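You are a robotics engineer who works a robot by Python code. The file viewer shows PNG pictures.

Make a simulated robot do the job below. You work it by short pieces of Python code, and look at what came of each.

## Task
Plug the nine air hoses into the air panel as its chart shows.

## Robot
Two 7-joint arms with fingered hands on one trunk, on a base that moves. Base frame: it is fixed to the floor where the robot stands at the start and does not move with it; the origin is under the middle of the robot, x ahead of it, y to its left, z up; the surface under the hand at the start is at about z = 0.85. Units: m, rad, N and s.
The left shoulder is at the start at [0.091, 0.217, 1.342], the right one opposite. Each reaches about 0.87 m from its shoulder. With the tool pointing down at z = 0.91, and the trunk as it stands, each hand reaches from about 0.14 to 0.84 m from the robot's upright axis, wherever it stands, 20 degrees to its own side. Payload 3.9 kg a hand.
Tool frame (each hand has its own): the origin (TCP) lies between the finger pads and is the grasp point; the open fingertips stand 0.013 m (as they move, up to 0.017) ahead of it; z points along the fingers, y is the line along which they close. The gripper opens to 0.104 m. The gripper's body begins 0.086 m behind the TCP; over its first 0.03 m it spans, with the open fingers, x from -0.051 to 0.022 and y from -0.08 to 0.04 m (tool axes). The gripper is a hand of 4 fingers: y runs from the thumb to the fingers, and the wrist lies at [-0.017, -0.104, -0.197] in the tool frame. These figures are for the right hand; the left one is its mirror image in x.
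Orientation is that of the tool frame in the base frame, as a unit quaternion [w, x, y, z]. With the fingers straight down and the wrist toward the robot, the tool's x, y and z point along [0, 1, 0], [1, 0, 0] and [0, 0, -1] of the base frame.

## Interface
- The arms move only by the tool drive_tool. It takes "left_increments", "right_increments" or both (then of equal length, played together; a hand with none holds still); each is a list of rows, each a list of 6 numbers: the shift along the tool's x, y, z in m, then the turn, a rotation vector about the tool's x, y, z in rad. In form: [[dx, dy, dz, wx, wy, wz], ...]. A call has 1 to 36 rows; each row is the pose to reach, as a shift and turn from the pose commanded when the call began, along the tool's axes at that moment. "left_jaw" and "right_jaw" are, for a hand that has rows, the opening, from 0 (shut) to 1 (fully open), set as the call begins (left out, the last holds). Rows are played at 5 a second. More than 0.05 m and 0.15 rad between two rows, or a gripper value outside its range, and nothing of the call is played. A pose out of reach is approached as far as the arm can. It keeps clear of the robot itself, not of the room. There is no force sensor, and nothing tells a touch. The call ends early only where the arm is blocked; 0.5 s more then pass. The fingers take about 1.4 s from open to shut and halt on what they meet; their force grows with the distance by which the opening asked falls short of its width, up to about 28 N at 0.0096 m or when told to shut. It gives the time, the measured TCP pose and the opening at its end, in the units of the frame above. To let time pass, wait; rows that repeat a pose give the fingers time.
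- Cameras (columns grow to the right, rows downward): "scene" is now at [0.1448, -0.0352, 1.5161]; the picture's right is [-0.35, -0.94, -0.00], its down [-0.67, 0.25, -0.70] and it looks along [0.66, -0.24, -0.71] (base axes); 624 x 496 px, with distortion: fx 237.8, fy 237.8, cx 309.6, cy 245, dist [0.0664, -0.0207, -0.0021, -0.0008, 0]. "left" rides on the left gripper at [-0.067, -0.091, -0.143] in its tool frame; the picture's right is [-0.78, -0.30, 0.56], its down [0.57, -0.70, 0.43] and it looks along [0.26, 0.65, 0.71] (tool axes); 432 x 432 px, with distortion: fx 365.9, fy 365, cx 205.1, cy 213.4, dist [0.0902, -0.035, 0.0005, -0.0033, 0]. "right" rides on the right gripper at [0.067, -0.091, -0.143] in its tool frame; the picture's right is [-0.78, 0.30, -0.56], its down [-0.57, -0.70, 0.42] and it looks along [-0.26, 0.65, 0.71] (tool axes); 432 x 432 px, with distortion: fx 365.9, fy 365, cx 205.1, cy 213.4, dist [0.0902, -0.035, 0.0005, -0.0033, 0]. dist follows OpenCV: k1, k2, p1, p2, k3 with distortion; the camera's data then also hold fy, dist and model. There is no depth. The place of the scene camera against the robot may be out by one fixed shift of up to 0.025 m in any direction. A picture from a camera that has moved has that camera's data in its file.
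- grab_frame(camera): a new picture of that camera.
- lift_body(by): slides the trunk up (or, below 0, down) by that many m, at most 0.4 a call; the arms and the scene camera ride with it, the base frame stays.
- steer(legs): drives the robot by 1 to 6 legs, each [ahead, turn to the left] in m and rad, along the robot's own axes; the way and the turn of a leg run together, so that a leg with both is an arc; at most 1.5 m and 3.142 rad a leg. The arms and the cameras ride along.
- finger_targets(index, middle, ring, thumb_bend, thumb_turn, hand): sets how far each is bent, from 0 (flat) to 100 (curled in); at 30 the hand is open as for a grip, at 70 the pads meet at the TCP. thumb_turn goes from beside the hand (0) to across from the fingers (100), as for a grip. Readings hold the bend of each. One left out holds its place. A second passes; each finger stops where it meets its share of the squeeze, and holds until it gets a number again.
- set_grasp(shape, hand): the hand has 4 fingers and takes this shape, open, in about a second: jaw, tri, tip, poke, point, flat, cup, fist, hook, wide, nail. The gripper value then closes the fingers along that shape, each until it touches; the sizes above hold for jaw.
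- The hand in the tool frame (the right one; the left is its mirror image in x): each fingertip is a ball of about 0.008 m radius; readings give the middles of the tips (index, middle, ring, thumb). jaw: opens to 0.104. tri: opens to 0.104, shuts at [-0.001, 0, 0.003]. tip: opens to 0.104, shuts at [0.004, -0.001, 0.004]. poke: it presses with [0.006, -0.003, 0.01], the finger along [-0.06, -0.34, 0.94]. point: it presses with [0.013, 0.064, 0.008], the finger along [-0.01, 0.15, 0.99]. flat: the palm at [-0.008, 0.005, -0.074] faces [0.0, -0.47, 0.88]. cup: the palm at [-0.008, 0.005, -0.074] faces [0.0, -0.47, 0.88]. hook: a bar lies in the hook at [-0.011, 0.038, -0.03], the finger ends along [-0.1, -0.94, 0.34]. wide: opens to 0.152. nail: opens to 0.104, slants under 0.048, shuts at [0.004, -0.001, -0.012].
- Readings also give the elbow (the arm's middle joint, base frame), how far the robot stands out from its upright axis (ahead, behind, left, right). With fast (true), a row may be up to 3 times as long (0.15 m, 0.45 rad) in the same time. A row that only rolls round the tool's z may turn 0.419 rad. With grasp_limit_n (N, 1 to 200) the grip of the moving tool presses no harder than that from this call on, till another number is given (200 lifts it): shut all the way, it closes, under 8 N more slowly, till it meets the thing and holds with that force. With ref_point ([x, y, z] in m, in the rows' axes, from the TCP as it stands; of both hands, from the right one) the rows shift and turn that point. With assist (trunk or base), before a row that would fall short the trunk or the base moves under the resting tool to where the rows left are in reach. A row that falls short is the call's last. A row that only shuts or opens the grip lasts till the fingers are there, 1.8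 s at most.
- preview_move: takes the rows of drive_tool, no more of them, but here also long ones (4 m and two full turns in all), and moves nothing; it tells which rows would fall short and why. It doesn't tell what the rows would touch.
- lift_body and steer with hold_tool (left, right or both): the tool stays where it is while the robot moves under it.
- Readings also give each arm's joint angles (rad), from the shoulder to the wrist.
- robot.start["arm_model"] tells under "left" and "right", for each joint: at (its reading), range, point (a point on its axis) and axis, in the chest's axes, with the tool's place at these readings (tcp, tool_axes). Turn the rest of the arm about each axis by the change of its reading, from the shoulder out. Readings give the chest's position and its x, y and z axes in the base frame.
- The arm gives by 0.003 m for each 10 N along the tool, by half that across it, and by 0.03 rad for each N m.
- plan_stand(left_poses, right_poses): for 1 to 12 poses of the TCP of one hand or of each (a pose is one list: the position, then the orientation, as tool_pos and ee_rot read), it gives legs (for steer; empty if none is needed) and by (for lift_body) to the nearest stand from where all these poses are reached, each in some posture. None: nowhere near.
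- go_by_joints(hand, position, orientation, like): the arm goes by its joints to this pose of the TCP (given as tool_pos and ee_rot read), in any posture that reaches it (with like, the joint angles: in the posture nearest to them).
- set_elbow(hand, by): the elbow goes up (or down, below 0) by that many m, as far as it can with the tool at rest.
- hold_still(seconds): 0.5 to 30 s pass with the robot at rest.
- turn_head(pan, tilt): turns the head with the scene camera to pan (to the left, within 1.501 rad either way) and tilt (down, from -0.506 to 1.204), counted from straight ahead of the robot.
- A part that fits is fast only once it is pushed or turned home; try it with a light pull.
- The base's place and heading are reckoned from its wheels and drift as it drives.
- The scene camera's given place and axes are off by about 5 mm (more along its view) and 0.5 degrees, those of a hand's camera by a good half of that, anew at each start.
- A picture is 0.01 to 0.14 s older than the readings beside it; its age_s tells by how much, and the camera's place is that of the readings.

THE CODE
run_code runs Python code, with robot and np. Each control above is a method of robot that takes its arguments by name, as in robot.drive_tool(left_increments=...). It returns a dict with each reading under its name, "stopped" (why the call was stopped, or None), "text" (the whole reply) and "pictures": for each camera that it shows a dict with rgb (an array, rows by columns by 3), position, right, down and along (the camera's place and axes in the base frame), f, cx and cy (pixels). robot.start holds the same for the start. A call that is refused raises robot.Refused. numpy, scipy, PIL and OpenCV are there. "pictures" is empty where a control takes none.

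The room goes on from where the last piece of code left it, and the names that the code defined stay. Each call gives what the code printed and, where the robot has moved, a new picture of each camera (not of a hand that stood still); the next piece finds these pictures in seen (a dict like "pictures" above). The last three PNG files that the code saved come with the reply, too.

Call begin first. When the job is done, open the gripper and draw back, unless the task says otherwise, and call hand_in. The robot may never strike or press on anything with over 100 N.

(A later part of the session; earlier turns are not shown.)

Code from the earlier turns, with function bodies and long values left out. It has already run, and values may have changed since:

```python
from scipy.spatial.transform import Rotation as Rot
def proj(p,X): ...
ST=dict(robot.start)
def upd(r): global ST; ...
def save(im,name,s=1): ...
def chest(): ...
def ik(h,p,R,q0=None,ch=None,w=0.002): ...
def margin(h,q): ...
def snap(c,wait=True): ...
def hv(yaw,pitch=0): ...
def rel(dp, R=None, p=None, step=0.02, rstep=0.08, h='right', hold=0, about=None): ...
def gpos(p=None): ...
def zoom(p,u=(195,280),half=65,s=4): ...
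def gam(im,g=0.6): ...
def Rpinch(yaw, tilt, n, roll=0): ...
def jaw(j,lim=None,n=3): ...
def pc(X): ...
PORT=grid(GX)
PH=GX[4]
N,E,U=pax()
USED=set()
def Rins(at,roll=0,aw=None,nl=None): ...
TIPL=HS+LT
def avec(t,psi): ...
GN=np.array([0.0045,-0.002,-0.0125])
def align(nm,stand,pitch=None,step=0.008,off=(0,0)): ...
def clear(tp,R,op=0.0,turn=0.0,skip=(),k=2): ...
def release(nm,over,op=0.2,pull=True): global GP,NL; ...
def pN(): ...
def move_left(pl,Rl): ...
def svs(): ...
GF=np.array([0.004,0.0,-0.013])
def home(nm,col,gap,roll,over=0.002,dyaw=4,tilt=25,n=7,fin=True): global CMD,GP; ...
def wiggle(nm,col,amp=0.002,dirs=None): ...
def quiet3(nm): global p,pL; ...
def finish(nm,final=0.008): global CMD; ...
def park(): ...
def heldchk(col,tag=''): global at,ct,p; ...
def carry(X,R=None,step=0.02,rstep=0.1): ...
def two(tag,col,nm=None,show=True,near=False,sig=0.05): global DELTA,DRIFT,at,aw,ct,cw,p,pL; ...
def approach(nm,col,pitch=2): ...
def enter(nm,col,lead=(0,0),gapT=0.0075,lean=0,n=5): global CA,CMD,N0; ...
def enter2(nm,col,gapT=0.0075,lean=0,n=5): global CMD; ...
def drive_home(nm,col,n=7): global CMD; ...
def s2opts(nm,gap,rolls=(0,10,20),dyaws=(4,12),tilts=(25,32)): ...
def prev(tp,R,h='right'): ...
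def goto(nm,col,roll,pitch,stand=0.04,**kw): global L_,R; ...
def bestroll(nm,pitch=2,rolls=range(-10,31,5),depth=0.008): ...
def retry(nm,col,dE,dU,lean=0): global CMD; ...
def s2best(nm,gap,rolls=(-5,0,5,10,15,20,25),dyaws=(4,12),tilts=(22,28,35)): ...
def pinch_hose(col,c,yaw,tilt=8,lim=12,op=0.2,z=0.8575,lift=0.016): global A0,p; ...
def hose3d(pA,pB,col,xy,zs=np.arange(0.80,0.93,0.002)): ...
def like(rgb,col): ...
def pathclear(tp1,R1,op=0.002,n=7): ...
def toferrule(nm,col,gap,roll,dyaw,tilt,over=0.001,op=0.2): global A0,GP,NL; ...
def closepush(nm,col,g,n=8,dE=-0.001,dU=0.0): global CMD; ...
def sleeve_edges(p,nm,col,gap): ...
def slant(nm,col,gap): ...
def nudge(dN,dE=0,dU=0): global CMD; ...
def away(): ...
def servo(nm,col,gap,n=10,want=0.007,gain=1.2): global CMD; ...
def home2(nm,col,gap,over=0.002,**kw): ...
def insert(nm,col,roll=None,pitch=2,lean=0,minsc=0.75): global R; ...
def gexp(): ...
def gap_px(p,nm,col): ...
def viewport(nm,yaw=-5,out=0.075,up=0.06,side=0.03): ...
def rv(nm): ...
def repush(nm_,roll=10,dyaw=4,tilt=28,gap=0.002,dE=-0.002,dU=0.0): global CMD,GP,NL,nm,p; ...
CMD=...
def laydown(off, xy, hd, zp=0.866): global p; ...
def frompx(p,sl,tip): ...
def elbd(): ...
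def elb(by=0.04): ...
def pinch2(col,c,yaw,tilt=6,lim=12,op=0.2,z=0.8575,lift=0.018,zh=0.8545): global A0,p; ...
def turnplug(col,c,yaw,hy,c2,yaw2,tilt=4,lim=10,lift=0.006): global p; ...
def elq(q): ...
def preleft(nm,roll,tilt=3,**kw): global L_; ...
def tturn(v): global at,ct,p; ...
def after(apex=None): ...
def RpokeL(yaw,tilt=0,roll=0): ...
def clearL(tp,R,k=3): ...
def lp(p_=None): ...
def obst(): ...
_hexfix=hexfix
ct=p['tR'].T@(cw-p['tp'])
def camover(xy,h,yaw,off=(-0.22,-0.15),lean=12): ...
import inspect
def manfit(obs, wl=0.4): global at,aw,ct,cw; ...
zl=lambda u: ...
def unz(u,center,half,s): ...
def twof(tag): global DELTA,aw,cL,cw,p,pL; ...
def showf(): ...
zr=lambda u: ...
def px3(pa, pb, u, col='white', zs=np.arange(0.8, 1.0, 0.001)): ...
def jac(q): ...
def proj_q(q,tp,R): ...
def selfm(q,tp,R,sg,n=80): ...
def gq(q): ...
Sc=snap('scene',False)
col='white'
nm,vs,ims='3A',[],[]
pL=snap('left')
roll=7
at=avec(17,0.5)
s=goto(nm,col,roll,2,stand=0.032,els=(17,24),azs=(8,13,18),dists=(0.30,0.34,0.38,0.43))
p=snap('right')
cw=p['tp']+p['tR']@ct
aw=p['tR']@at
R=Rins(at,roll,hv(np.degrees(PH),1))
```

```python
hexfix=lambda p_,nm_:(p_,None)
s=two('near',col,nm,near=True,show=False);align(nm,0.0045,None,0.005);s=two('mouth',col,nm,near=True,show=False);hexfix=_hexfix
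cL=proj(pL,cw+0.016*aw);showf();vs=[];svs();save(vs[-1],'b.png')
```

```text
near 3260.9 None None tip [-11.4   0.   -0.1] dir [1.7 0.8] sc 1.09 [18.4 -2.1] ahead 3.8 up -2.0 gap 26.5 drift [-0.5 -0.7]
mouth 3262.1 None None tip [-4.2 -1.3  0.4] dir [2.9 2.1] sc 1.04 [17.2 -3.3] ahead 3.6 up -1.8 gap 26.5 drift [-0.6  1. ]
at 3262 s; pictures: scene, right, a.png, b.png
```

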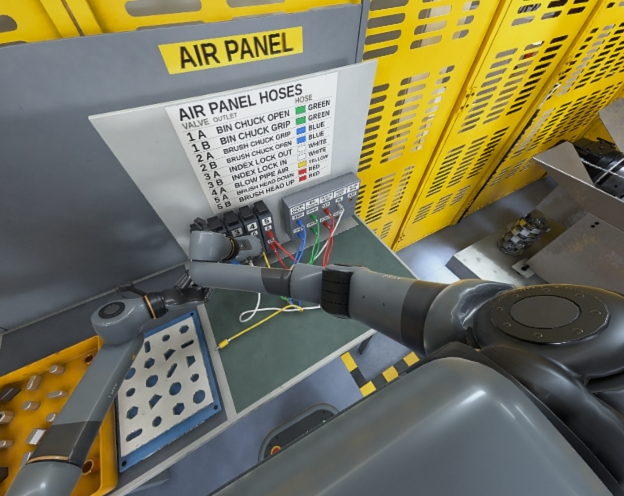

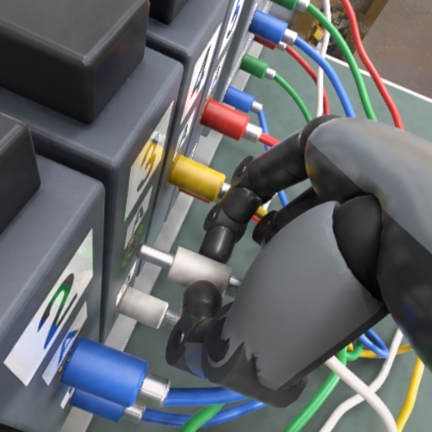

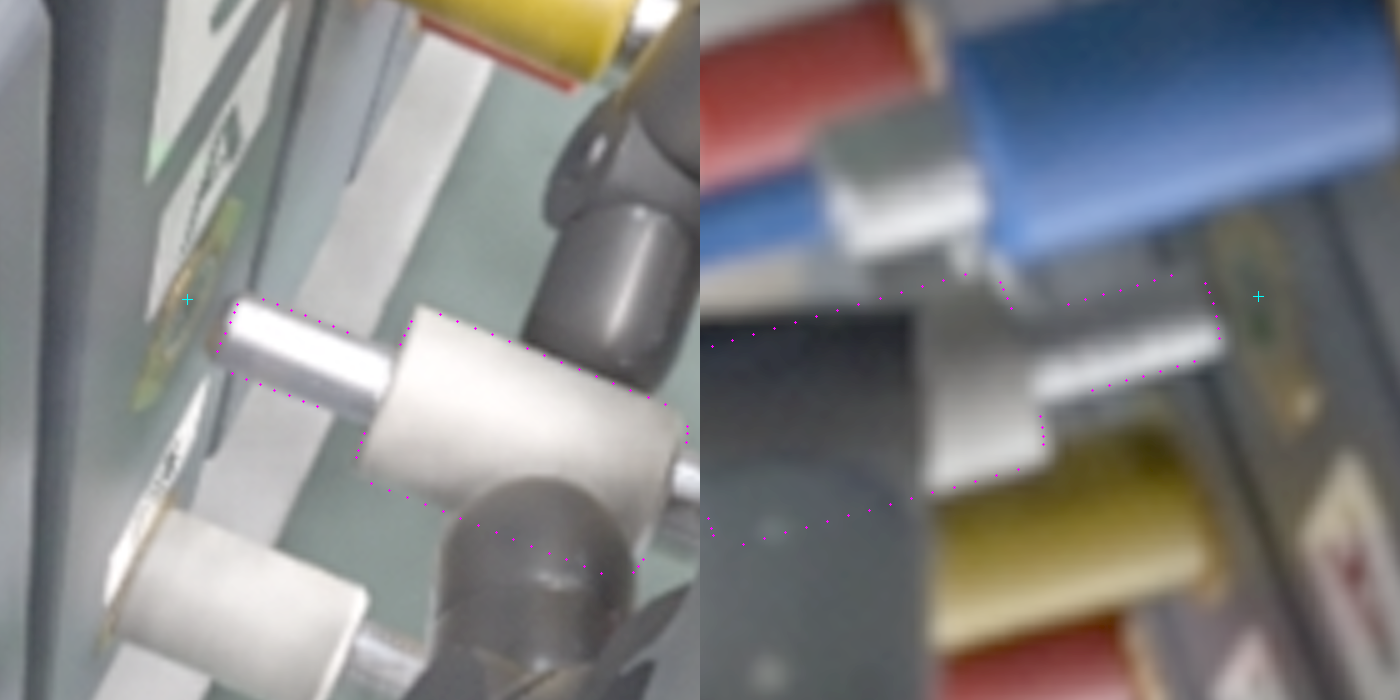

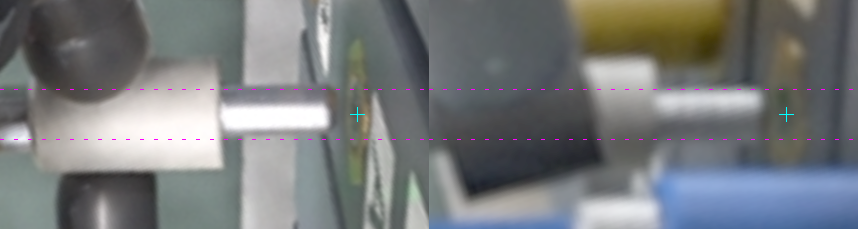

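```python
g=enter(nm,col,(0.0002,-0.0005));print(g,ST['right_joint angles']);save(np.vstack(vs[-5:]),'b.png')
```

```text
in: gap 13.0 depth 2.3 over 0.7 lat [ 1.1 -1.4] [(1.7, 'ixDIP', '4A')]
  in: gap 10.4 depth 4.9 over 2.1 lat [1.3 0.5] [(1.4, 'ixDIP', '4A')]
  in: gap 6.6 depth 8.7 over 1.2 lat [-0.4  1.1] [(3.2, 'ixDIP', '4A')]
6.6 [0.812, 0.04, -0.949, 0.89, 0.113, -1.602, 2.555]
at 3267 s; pictures: scene, right, b.png
```

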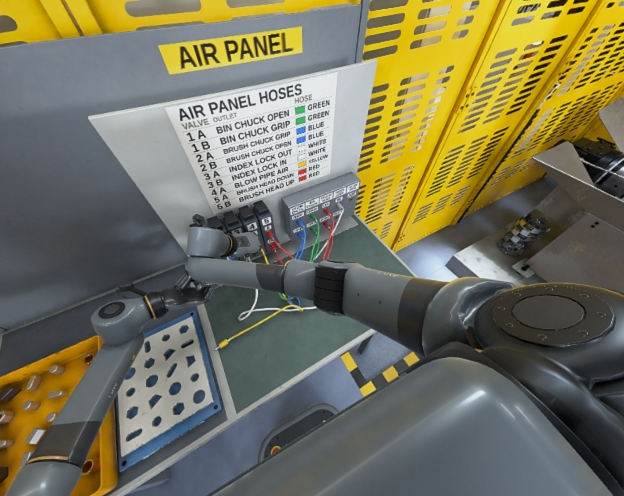

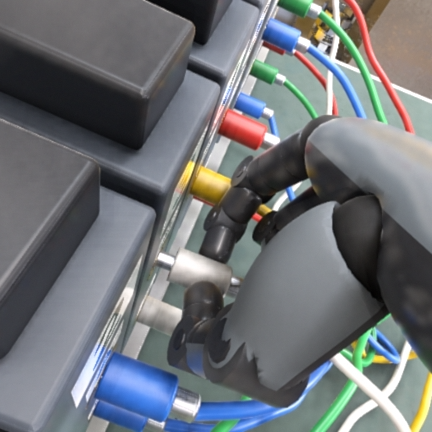

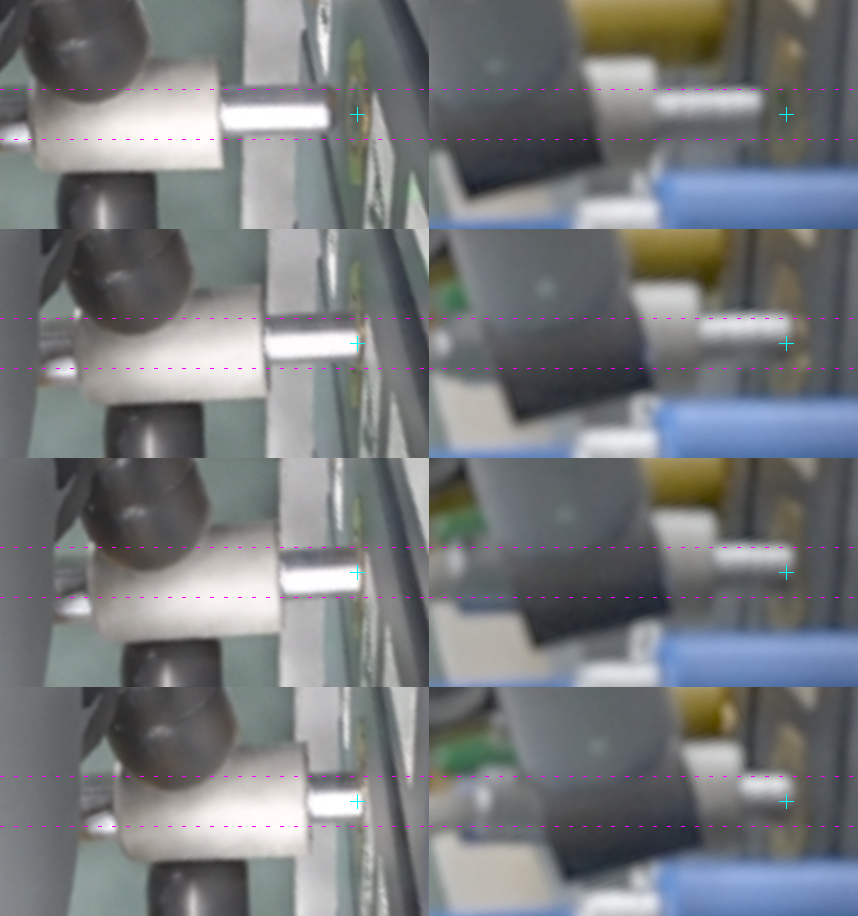

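```python
o_,cl=s2best(nm,0.007,rolls=(12,14,16),dyaws=(0,2),tilts=(24,28))
R,_=Rpinch(np.degrees(PH)+o_['dyaw'],o_['tilt'],[0.0085,0.025,0.0008],o_['roll']);pcl=pathclear(PORT[nm]-N*(0.007+0.034)-R@GN,R,op=0.002);print(pcl)
if min(pcl)[0]>-1.5:
    g=toferrule(nm,col,0.007,over=max(CMD-pN(),0),op=0.17,**o_);save(np.vstack(vs[-2:]),'b.png')
```

```text
s2 16 0 28 (7.3, 'ixPIP', '4A') m 0.28 left 0.055
[(0.7, 'ixDIP', '4A'), (0.6, 'ixDIP', '4A'), (2.5, 'ixDIP', '4A'), (3.4, 'ixDIP', '4A'), (4.8, 'ixDIP', '4A'), (7.7, 'ixDIP', '4A'), (10.3, 'thIP', '2A')]
open: gap 8.0 [ 0.2 -1.2] pinch [-39.8  -1.8   1.1] [(8.5, 'thIP', '2A'), (12.4, 'ixDIP', '4A')]
at 3271 s; pictures: scene, right, b.png
```

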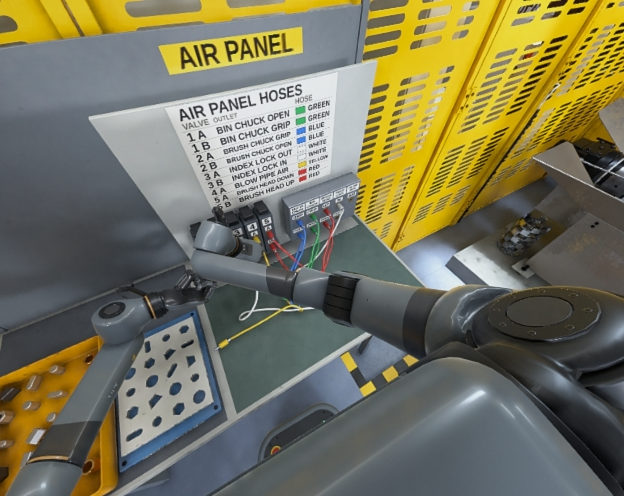

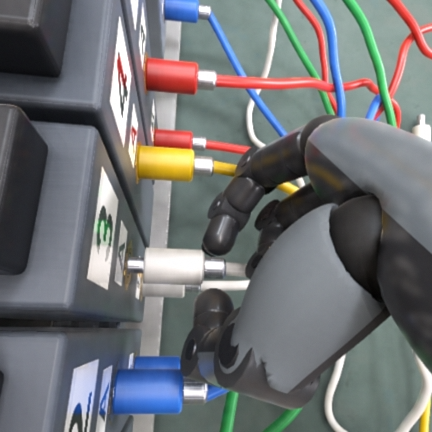

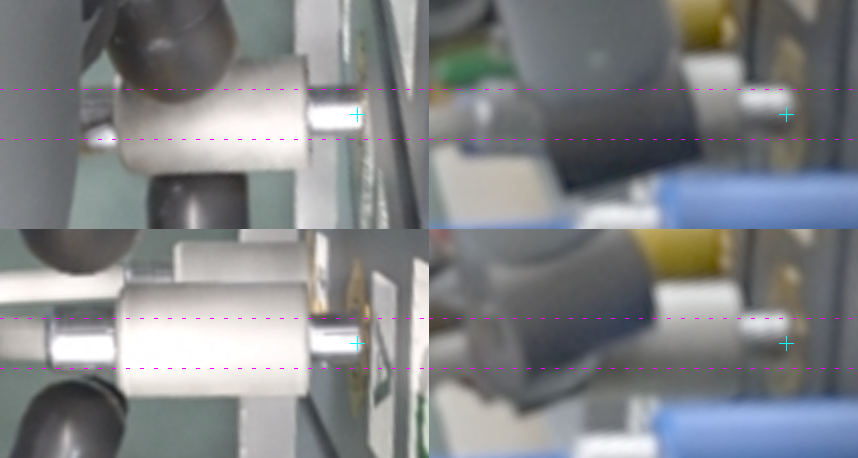

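```python
g2=closepush(nm,col,g,n=10,dE=-0.0015,dU=-0.0005);print(g2,pN(),ST['right_joint angles']);save(np.vstack(vs[-5:]),'b.png')
```

```text
gap 9.0 over 0.0 lean [-2.7  4.2] pinch [-40.8  -0.3  -6.6]
  gap 8.3 over 3.3 lean [-2.7  3.9] pinch [-40.1  -1.8  -5.1]
  gap 8.9 over 4.6 lean [-2.4  3.8] pinch [-40.7  -2.6  -5.6]
  gap 8.7 over 3.8 lean [-3.5 13.2] pinch [-40.5  -2.8  -4.1]
  gap 7.9 over 3.2 lean [-3.4 13.1] pinch [-39.7  -9.7  -1.7]
  gap 7.3 over 3.4 lean [-1.8  3.3] pinch [-39.1 -11.5  -0.8]
  gap 7.0 over 3.8 lean [-2.3  4.9] pinch [-38.8 -13.4  -0.7]
  gap 6.7 over 3.7 lean [-4.   6.1] pinch [-38.5 -13.6   0.6]
  gap 6.2 over 3.5 lean [-3.9 13.3] pinch [-38.  -13.6   1. ]
  gap 5.9 over 3.7 lean [-2.6  6.3] pinch [-37.7 -14.4   1.1]
  gap 6.6 over 4.7 lean [-5.3 13.7] pinch [-38.4 -15.7   2. ]
6.6 -0.03844435837499887 [0.714, 0.009, -0.77, 1.028, 0.133, -1.613, 2.878]
at 3288 s; pictures: scene, right, left, b.png
```

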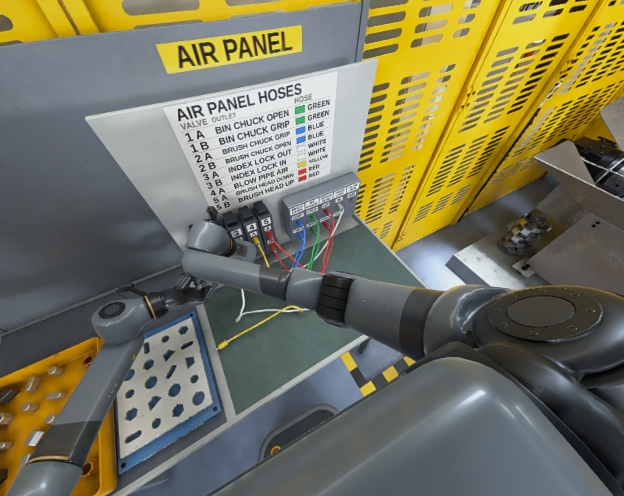

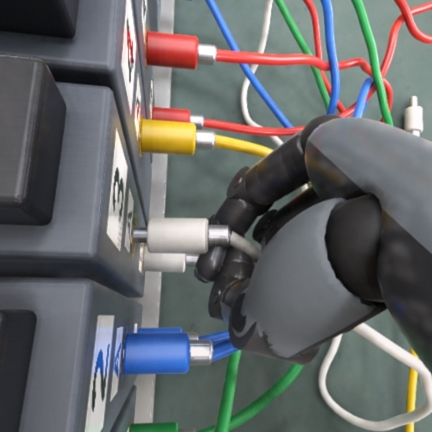

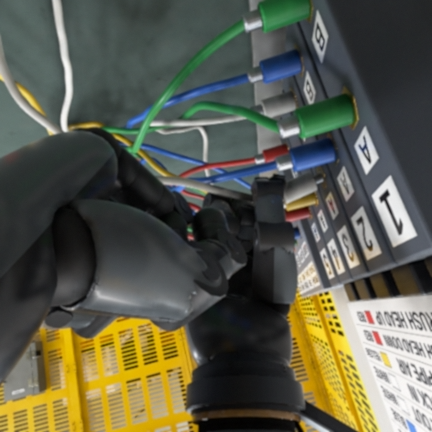

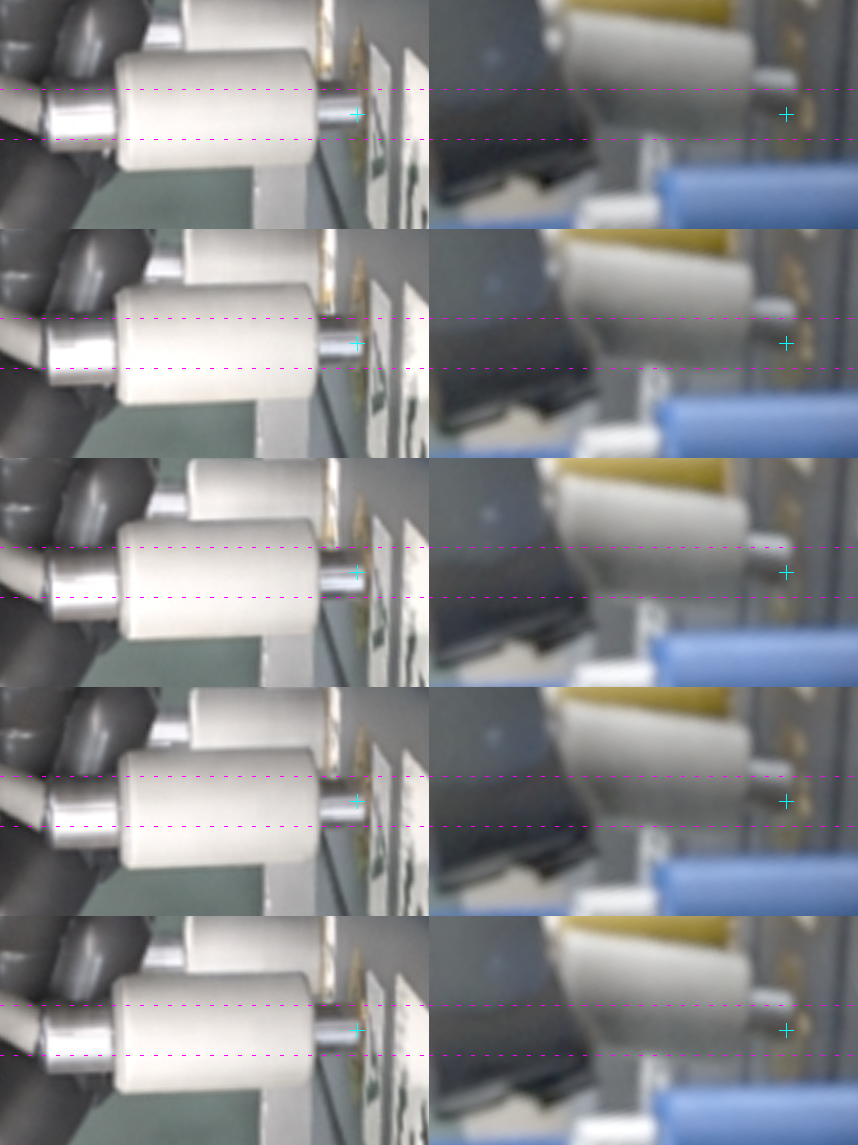

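```python
print(p['tips'][[0,3]].ravel(),ST['right_gripper_width'],chest()[0])
for k in range(4):
    st=-(CMD-pN())*0.5;rel(N*st+E*0.005-U*0.008,None,p,step=0.004);CMD+=st;quiet3(nm)
    print('over %.1f'%((CMD-pN())*1e3),np.round((pc(gpos(p))-pc(PORT[nm]))*1e3,1),p['tips'][[0,3]].ravel(),np.degrees(Rot.from_matrix(p['tR']@R.T).as_rotvec()).round(1))
save(np.vstack(vs[-4:]),'b.png')
```

```text
[ 0.0068  0.0019 -0.0125 -0.0012  0.0081 -0.0158] 0.0 [0.141  0.0376 1.4476]
over 1.9 [-38.  -15.4   0.8] [ 0.0075  0.001  -0.0122 -0.0012  0.0081 -0.0158] [ 1.2  0.8 -0.5]
over 1.7 [-38.7 -14.3  -0.9] [ 0.0067 -0.001  -0.0129 -0.001   0.0065 -0.0167] [ 0.7  0.5 -0.3]
over 0.7 [-38.6 -11.6  -3.3] [ 0.0072 -0.0039 -0.0148 -0.001   0.0061 -0.0175] [ 0.3  0.2 -0.2]
over 0.3 [-38.5  -8.9  -5. ] [ 0.0067 -0.0062 -0.0151 -0.001   0.0061 -0.0175] [-0.1 -0.1  0.1]
at 3294 s; pictures: scene, right, left, b.png
```

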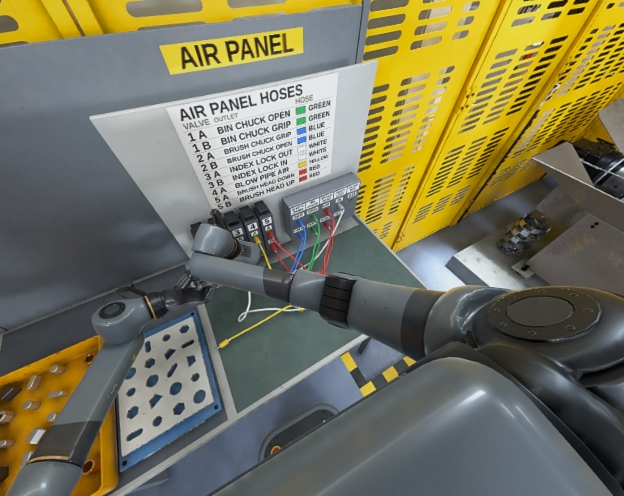

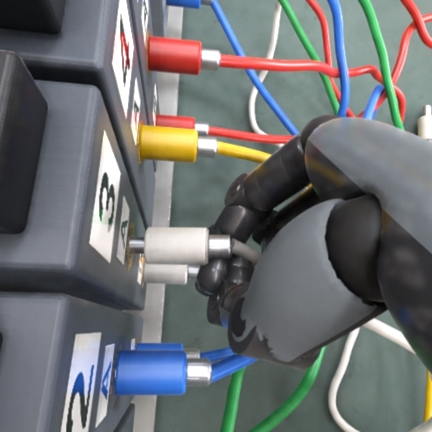

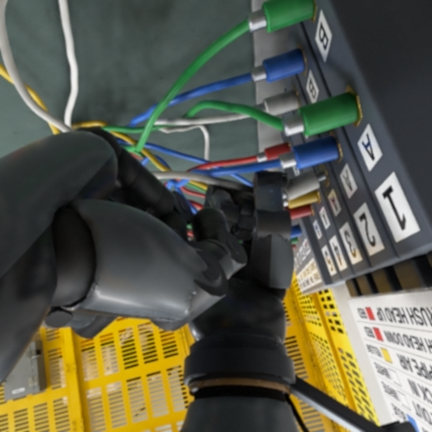

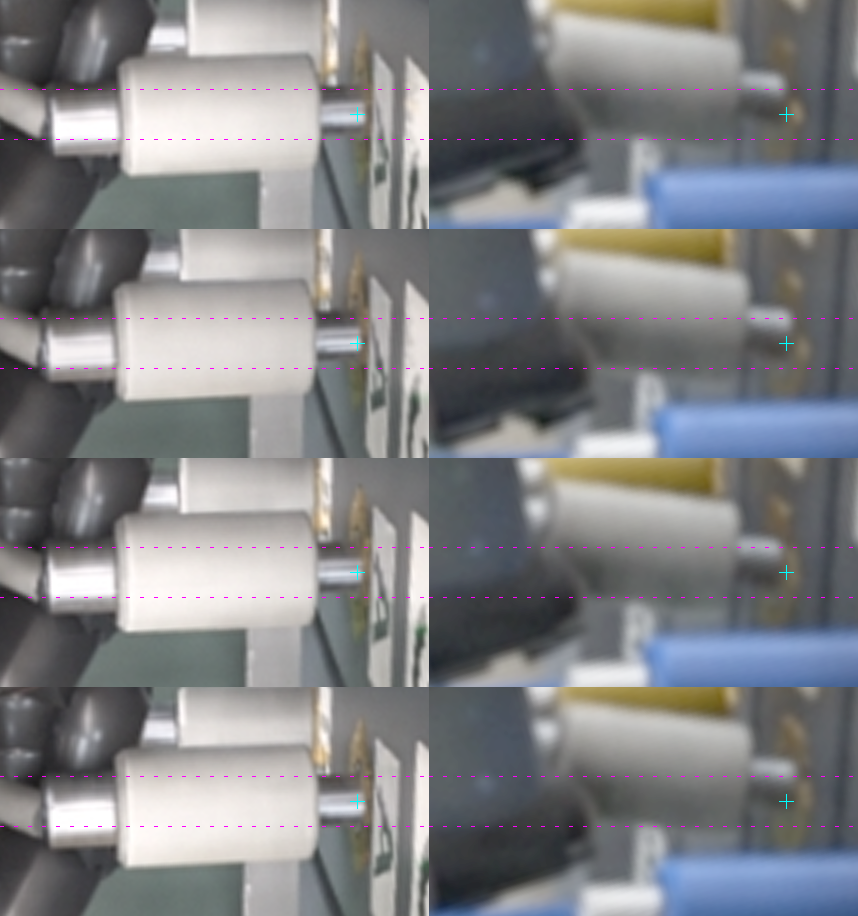

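```python
def rep(t=''): quiet3(nm);print(t,np.round((pc(gpos(p))-pc(PORT[nm]))*1e3,1),p['tips'][[0,3]].ravel(),chest()[0])
rel(E*0.005-U*0.004,None,p,step=0.003);rep('down')
jaw(0.19,200);rep('open')
rel(PORT[nm]-N*0.041-E*0.001+U*0.002-gpos(p),None,p,step=0.003);rep('up');print(gap_px(p,nm,col))
save(np.vstack(vs[-3:]),'b.png');save(np.hstack([zoom(p,(190,265),75,4),gam(zoom(pL,proj(pL,PORT[nm]-N*0.025),50,6))]),'a.png')
```

```text
down [-38.4  -7.3  -7.3] [ 0.007  -0.0075 -0.017  -0.0011  0.0051 -0.0175] [0.1374 0.0444 1.4474]
open [-38.   -1.5  -6.9] [ 0.0094  0.0157 -0.011   0.0012 -0.0181 -0.0133] [0.1374 0.0419 1.4482]
up [-41.2   0.6   1.1] [ 0.0089  0.017  -0.0124  0.0006 -0.0195 -0.0128] [0.1367 0.0412 1.448 ]
9.4
at 3301 s; pictures: scene, right, b.png, a.png
```

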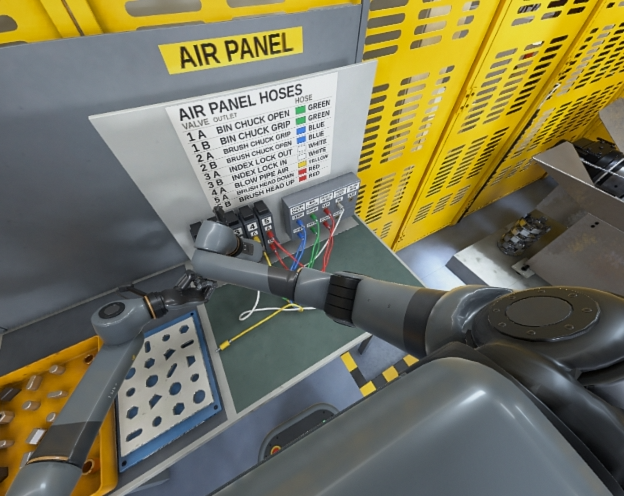

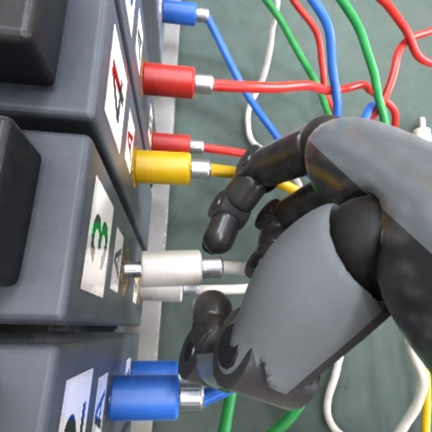

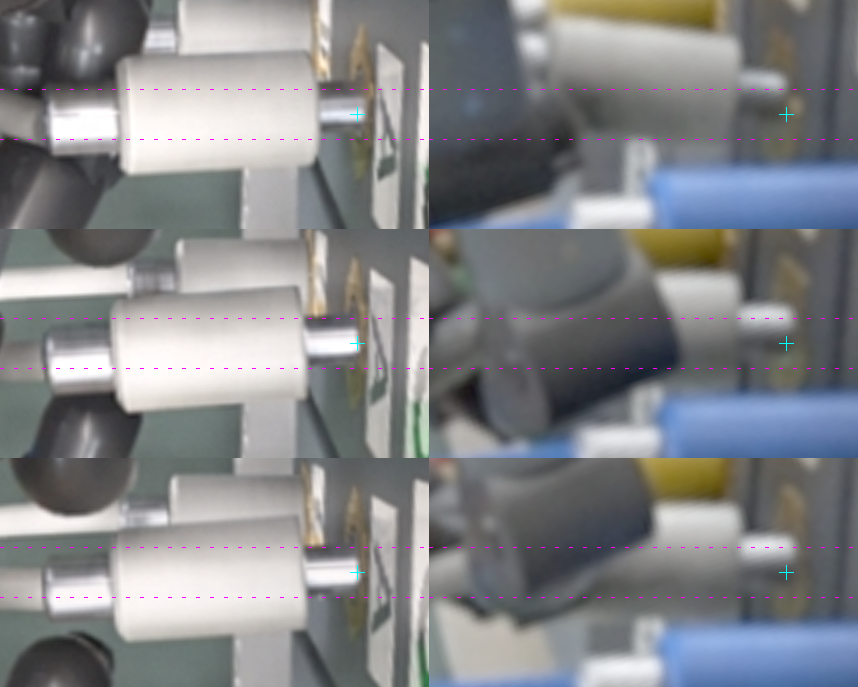

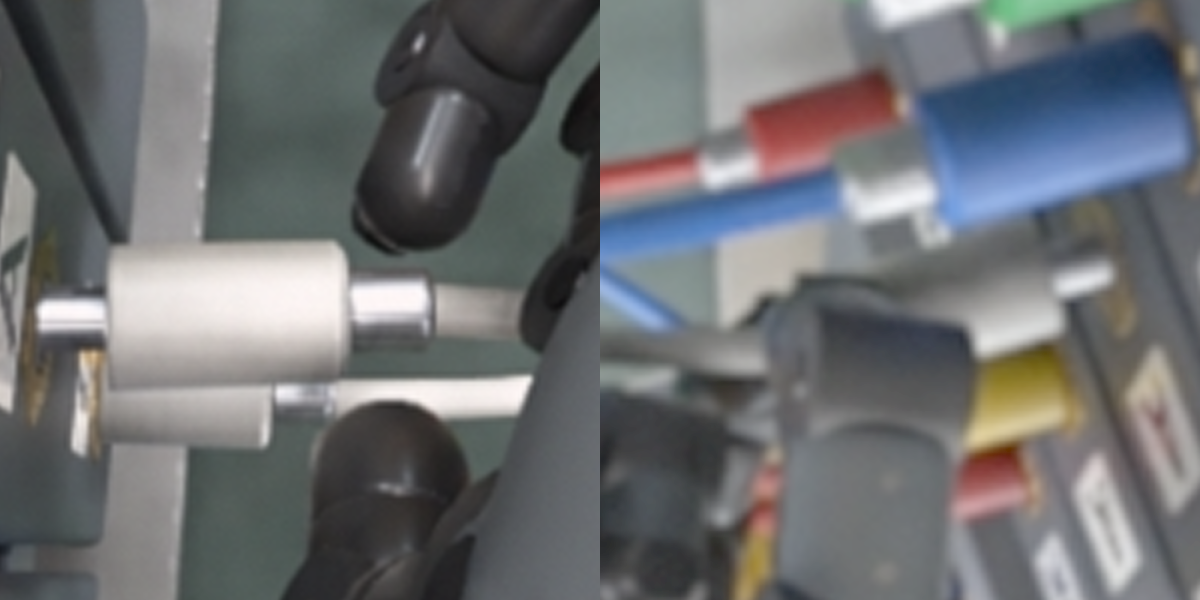

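```python
rel(PORT[nm]-N*0.0405+E*0.0003+U*0.0022-gpos(p),None,p,step=0.003);rep('set')
jaw(0,5);rep('5N');o=[zoom(p,(190,265),75,3)]
save(np.vstack(vs[-2:]),'b.png');save(np.hstack(o),'a.png');print(ST['right_gripper_width'])
```

```text
set [-41.1   0.3   1.7] [ 0.009   0.0166 -0.0115  0.001  -0.0178 -0.0134] [0.1367 0.0411 1.448 ]
5N [-40.9   0.5   1.6] [ 0.0078  0.0083 -0.0121  0.0003 -0.0143 -0.0127] [0.1367 0.0409 1.448 ]
0.006
at 3305 s; pictures: scene, right, b.png, a.png
```

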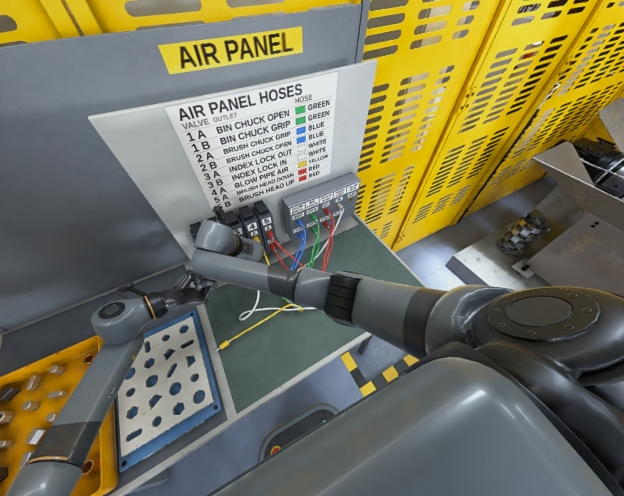

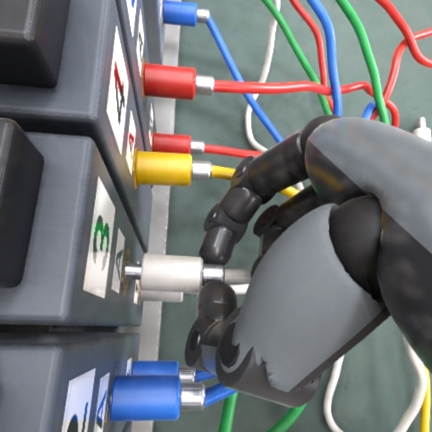

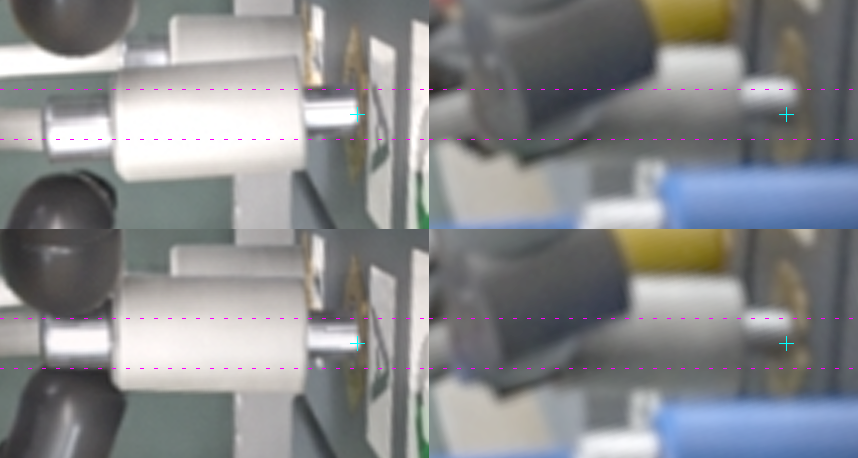

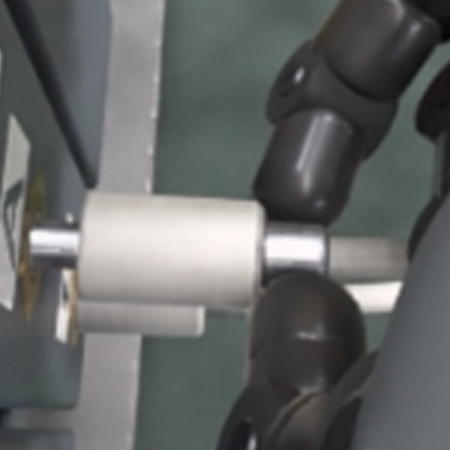

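```python
jaw(0,14,n=2);rep('14N')
def gapt(): return np.linalg.norm(p['tips'][0]-p['tips'][3])
if gapt()>0.019 and abs(gpos(p)[2]-PORT[nm][2]-0.0016)<0.0025:
    jaw(0,24,n=2);rep('24N');CMD=pN()
    for k in range(3):
        if gapt()<0.018 or abs(gpos(p)[2]-PORT[nm][2]-0.0016)>0.003: print('slip');break
        nudge(0.003)
save(np.vstack(vs[-5:]),'b.png');print(gapt())
```

```text
14N [-40.9   0.5   1.5] [ 0.0078  0.0083 -0.0121  0.0002 -0.0131 -0.0139] [0.1371 0.0415 1.4475]
24N [-39.3   2.9   1. ] [ 0.0079  0.0082 -0.0102  0.     -0.0094 -0.0143] [0.1365 0.0403 1.4483]
gap 7.0 over 2.4 lean [-5.1  5.8] pinch [-38.8   2.3   0.8] [ 0.0093 -0.0093]
gap 5.1 over 3.6 lean [-6.3 14. ] pinch [-36.9   1.5   0.5] [ 0.0093 -0.0093]
gap 5.7 over 7.1 lean [-6.1 14. ] pinch [-37.5   2.4   0.8] [ 0.0093 -0.0085]
0.021300938946440834
at 3311 s; pictures: scene, right, b.png
```

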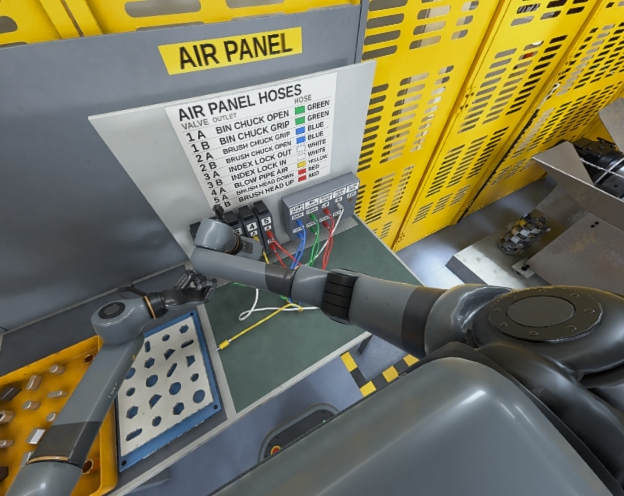

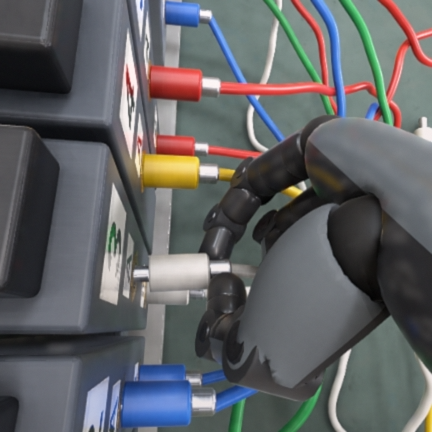

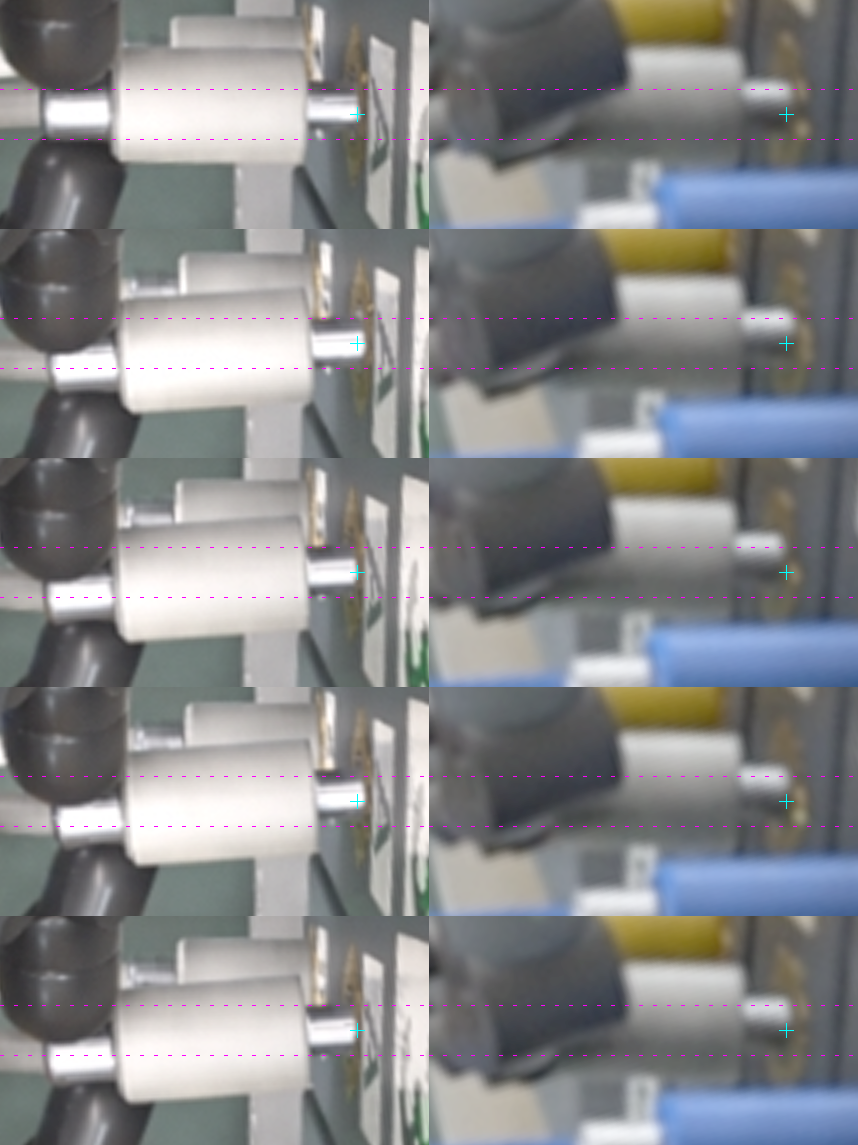

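```python
nudge(-0.003,-0.003,0);nudge(0.0,-0.002,0);nudge(0.002,0,0)
save(np.vstack(vs[-3:]),'b.png');print(gapt())
```

```text
gap 5.1 over 3.5 lean [-5.5 13.8] pinch [-36.9   0.9   1.3] [ 0.0093 -0.0095]
gap 4.8 over 3.3 lean [ -1.  -10.5] pinch [-36.6  -0.3   1. ] [ 0.0093 -0.0095]
gap 4.4 over 4.8 lean [ -1.1 -11.4] pinch [-36.2  -1.    1.2] [ 0.0093 -0.0087]
0.021332838535928593
at 3315 s; pictures: scene, right, b.png
```

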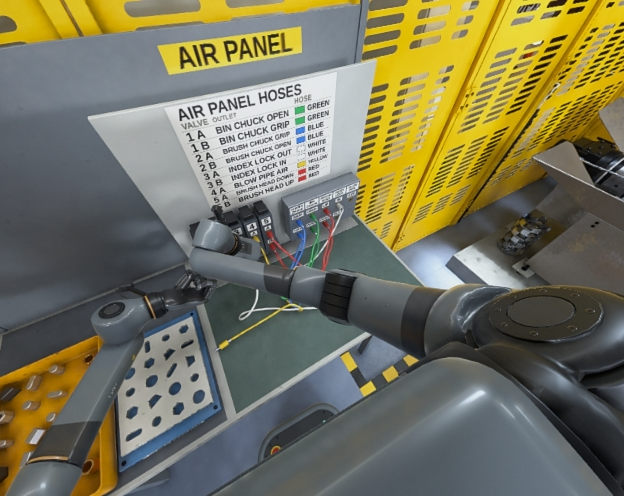

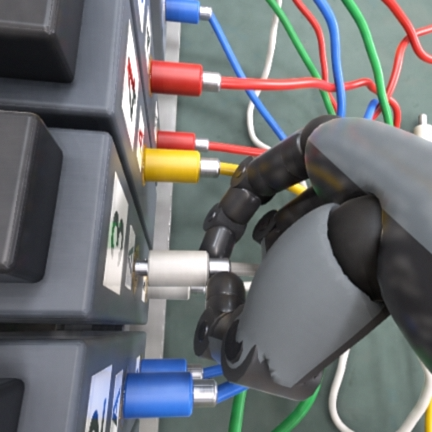

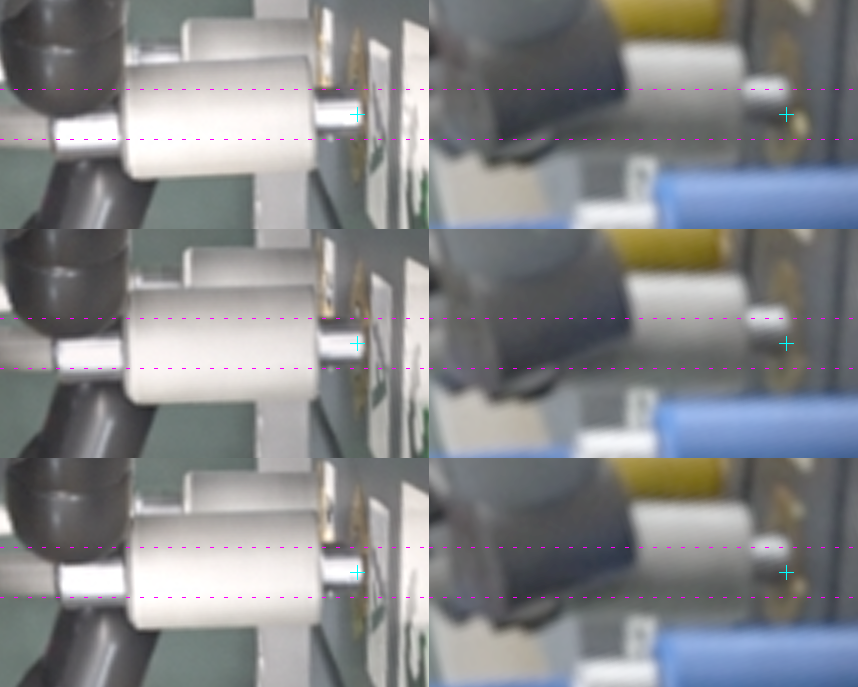

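```python
nudge(0.002,-0.001,0);nudge(0.002,0,0)
save(np.vstack(vs[-2:]),'b.png');print(gapt(),ST['right_joint angles'])
```

```text
gap 2.9 over 5.3 lean [  0.7 -11. ] pinch [-34.7  -1.8   1.1] [ 0.0093 -0.008 ]
gap 1.5 over 6.0 lean [-1.4  1.9] pinch [-33.3  -2.7   0.7] [ 0.0093 -0.008 ]
0.02057644284126875 [0.728, 0.026, -0.78, 0.991, 0.131, -1.581, 2.869]
at 3317 s; pictures: scene, b.png
```

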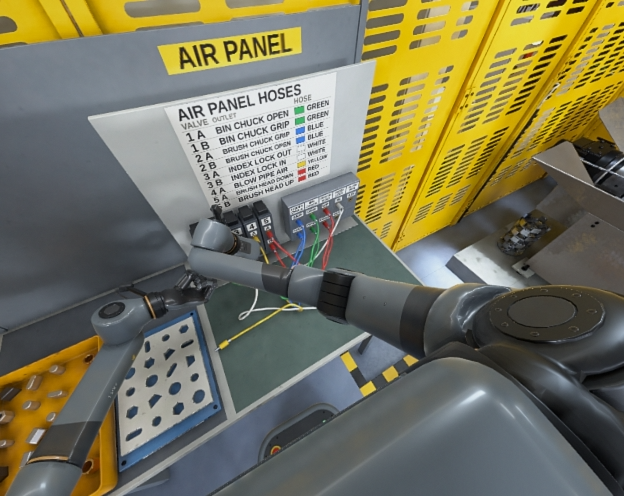

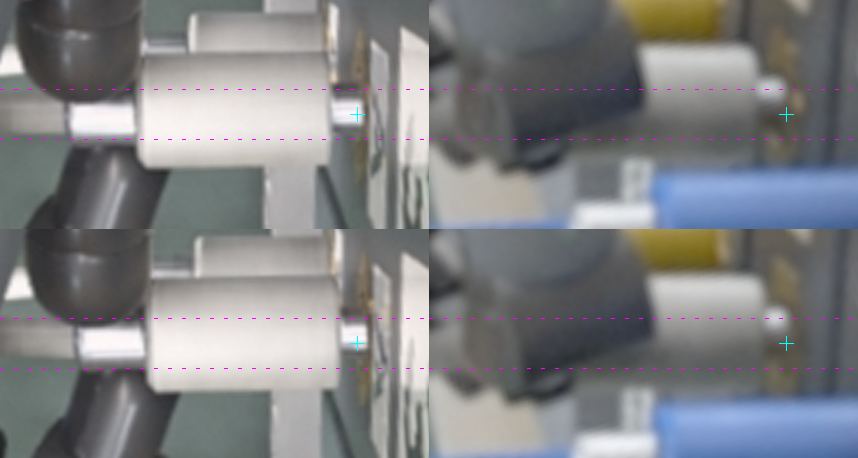

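```python
nudge(0.002,0.0005,0);nudge(0.002,0.0005,0)
save(np.vstack(vs[-2:]),'b.png');print(gapt(),ST['right_joint angles'])
```

```text
gap -1.2 over 5.3 lean [ 0.5 -9.2] pinch [-30.6  -1.7   0.4] [ 0.0093 -0.008 ]
gap -1.7 over 6.7 lean [ 0.  -8.1] pinch [-30.1  -1.5   0.1] [ 0.0093 -0.008 ]
0.02057644284126875 [0.742, 0.023, -0.778, 0.967, 0.136, -1.567, 2.866]
at 3319 s; pictures: scene, right, b.png
```

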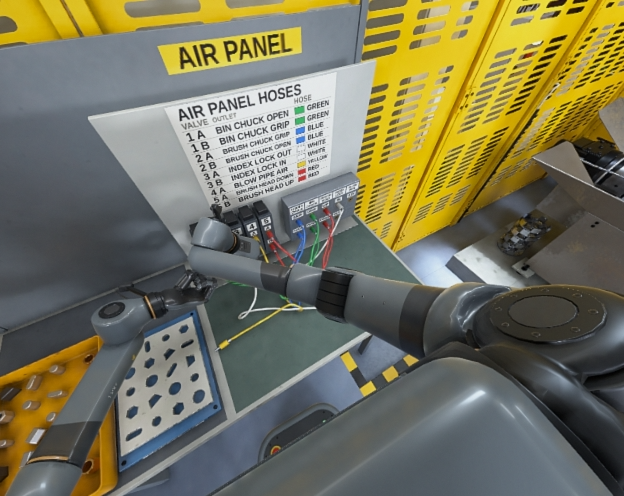

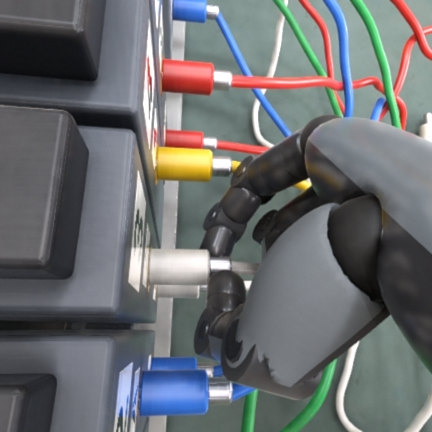

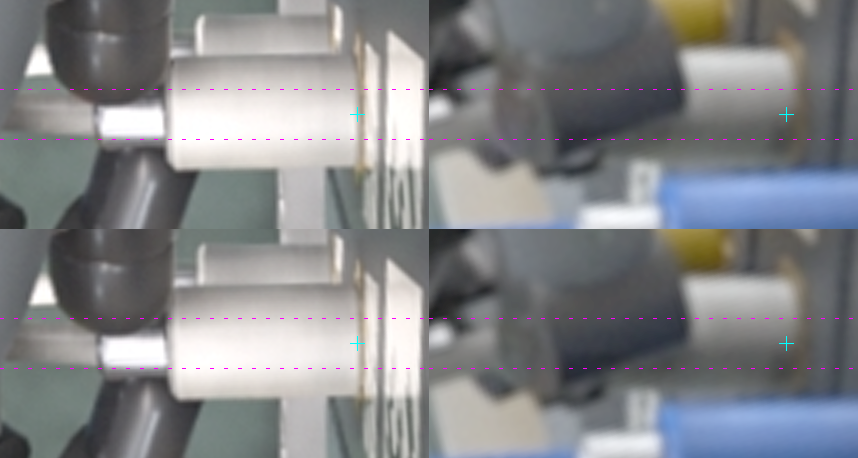

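```python
finish(nm);save(np.vstack(vs[-3:]),'b.png');print(sorted(USED))
```

```text
final pinch [-29.9  -1.7   0.7] [ 0.0085  0.0093 -0.0109 -0.0016 -0.008  -0.0156] cam [-0.0115  0.0736  1.1845]
pull pinch [-31.   -1.5  -0.6] [ 0.0085  0.0093 -0.0109  0.0006 -0.0081 -0.0166] cam [-0.0133  0.0736  1.1832]
free pinch [-76.   -0.9  63.6] [ 0.0094  0.0212 -0.0119  0.0013 -0.0221 -0.0119] cam [-0.0604  0.0755  1.247 ]
['1A', '1B', '2A', '2B', '3A', '3B', '4A', '5A', '5B', 'c1b', 'c1t', 'c2b', 'c2t', 'c3b', 'c3t', 'c4t']
at 3327 s; pictures: scene, right, b.png
```

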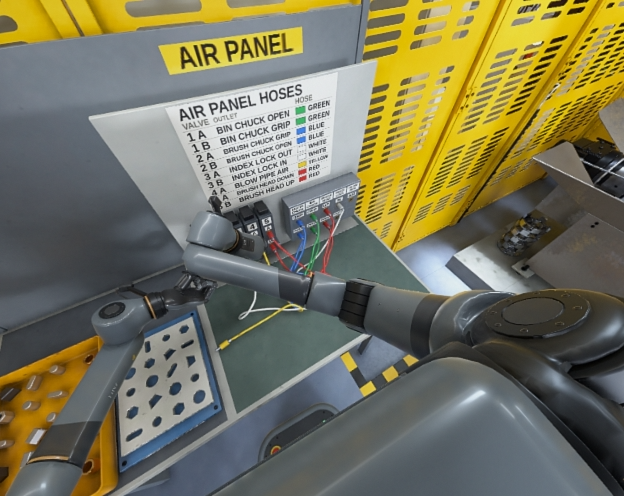

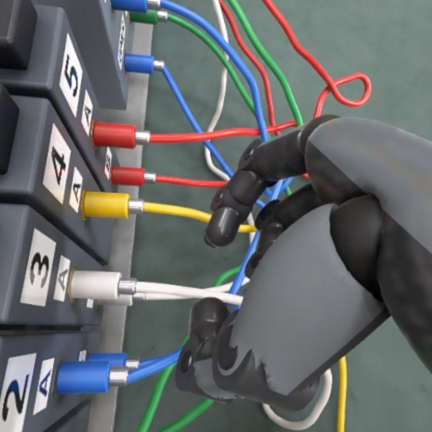

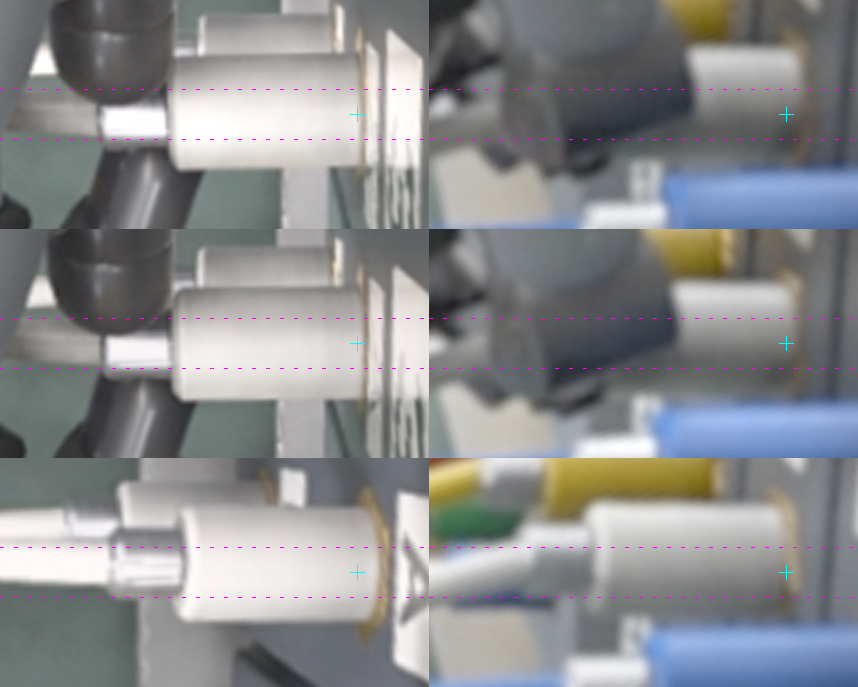

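```python
after((0.6,-0.1)); save(zoom(Sc,(300,280),120,4),'a.png'); print(ST['right_joint angles'])
```

```text
left direct [0.139 0.151 0.105]
[-0.387, 0.812, -0.276, 1.848, -0.791, 0.707, -0.403]
elbow [ 0.069 -0.466] [-0.113, 1.014, -0.461, 2.066, -0.007, -0.963, 2.1]
ik [-0.2   0.47 -0.15  2.03  0.01 -0.97  1.43] 0.0
[-0.206, 0.478, -0.162, 2.03, 0.0, -0.962, 1.445] [0.0992, -0.3093, 1.1883]
[-0.241, 0.867, 0.503, 2.094, 0.75, -1.321, 1.018]
at 3339 s; pictures: scene, right, left, b.png, a.png
```

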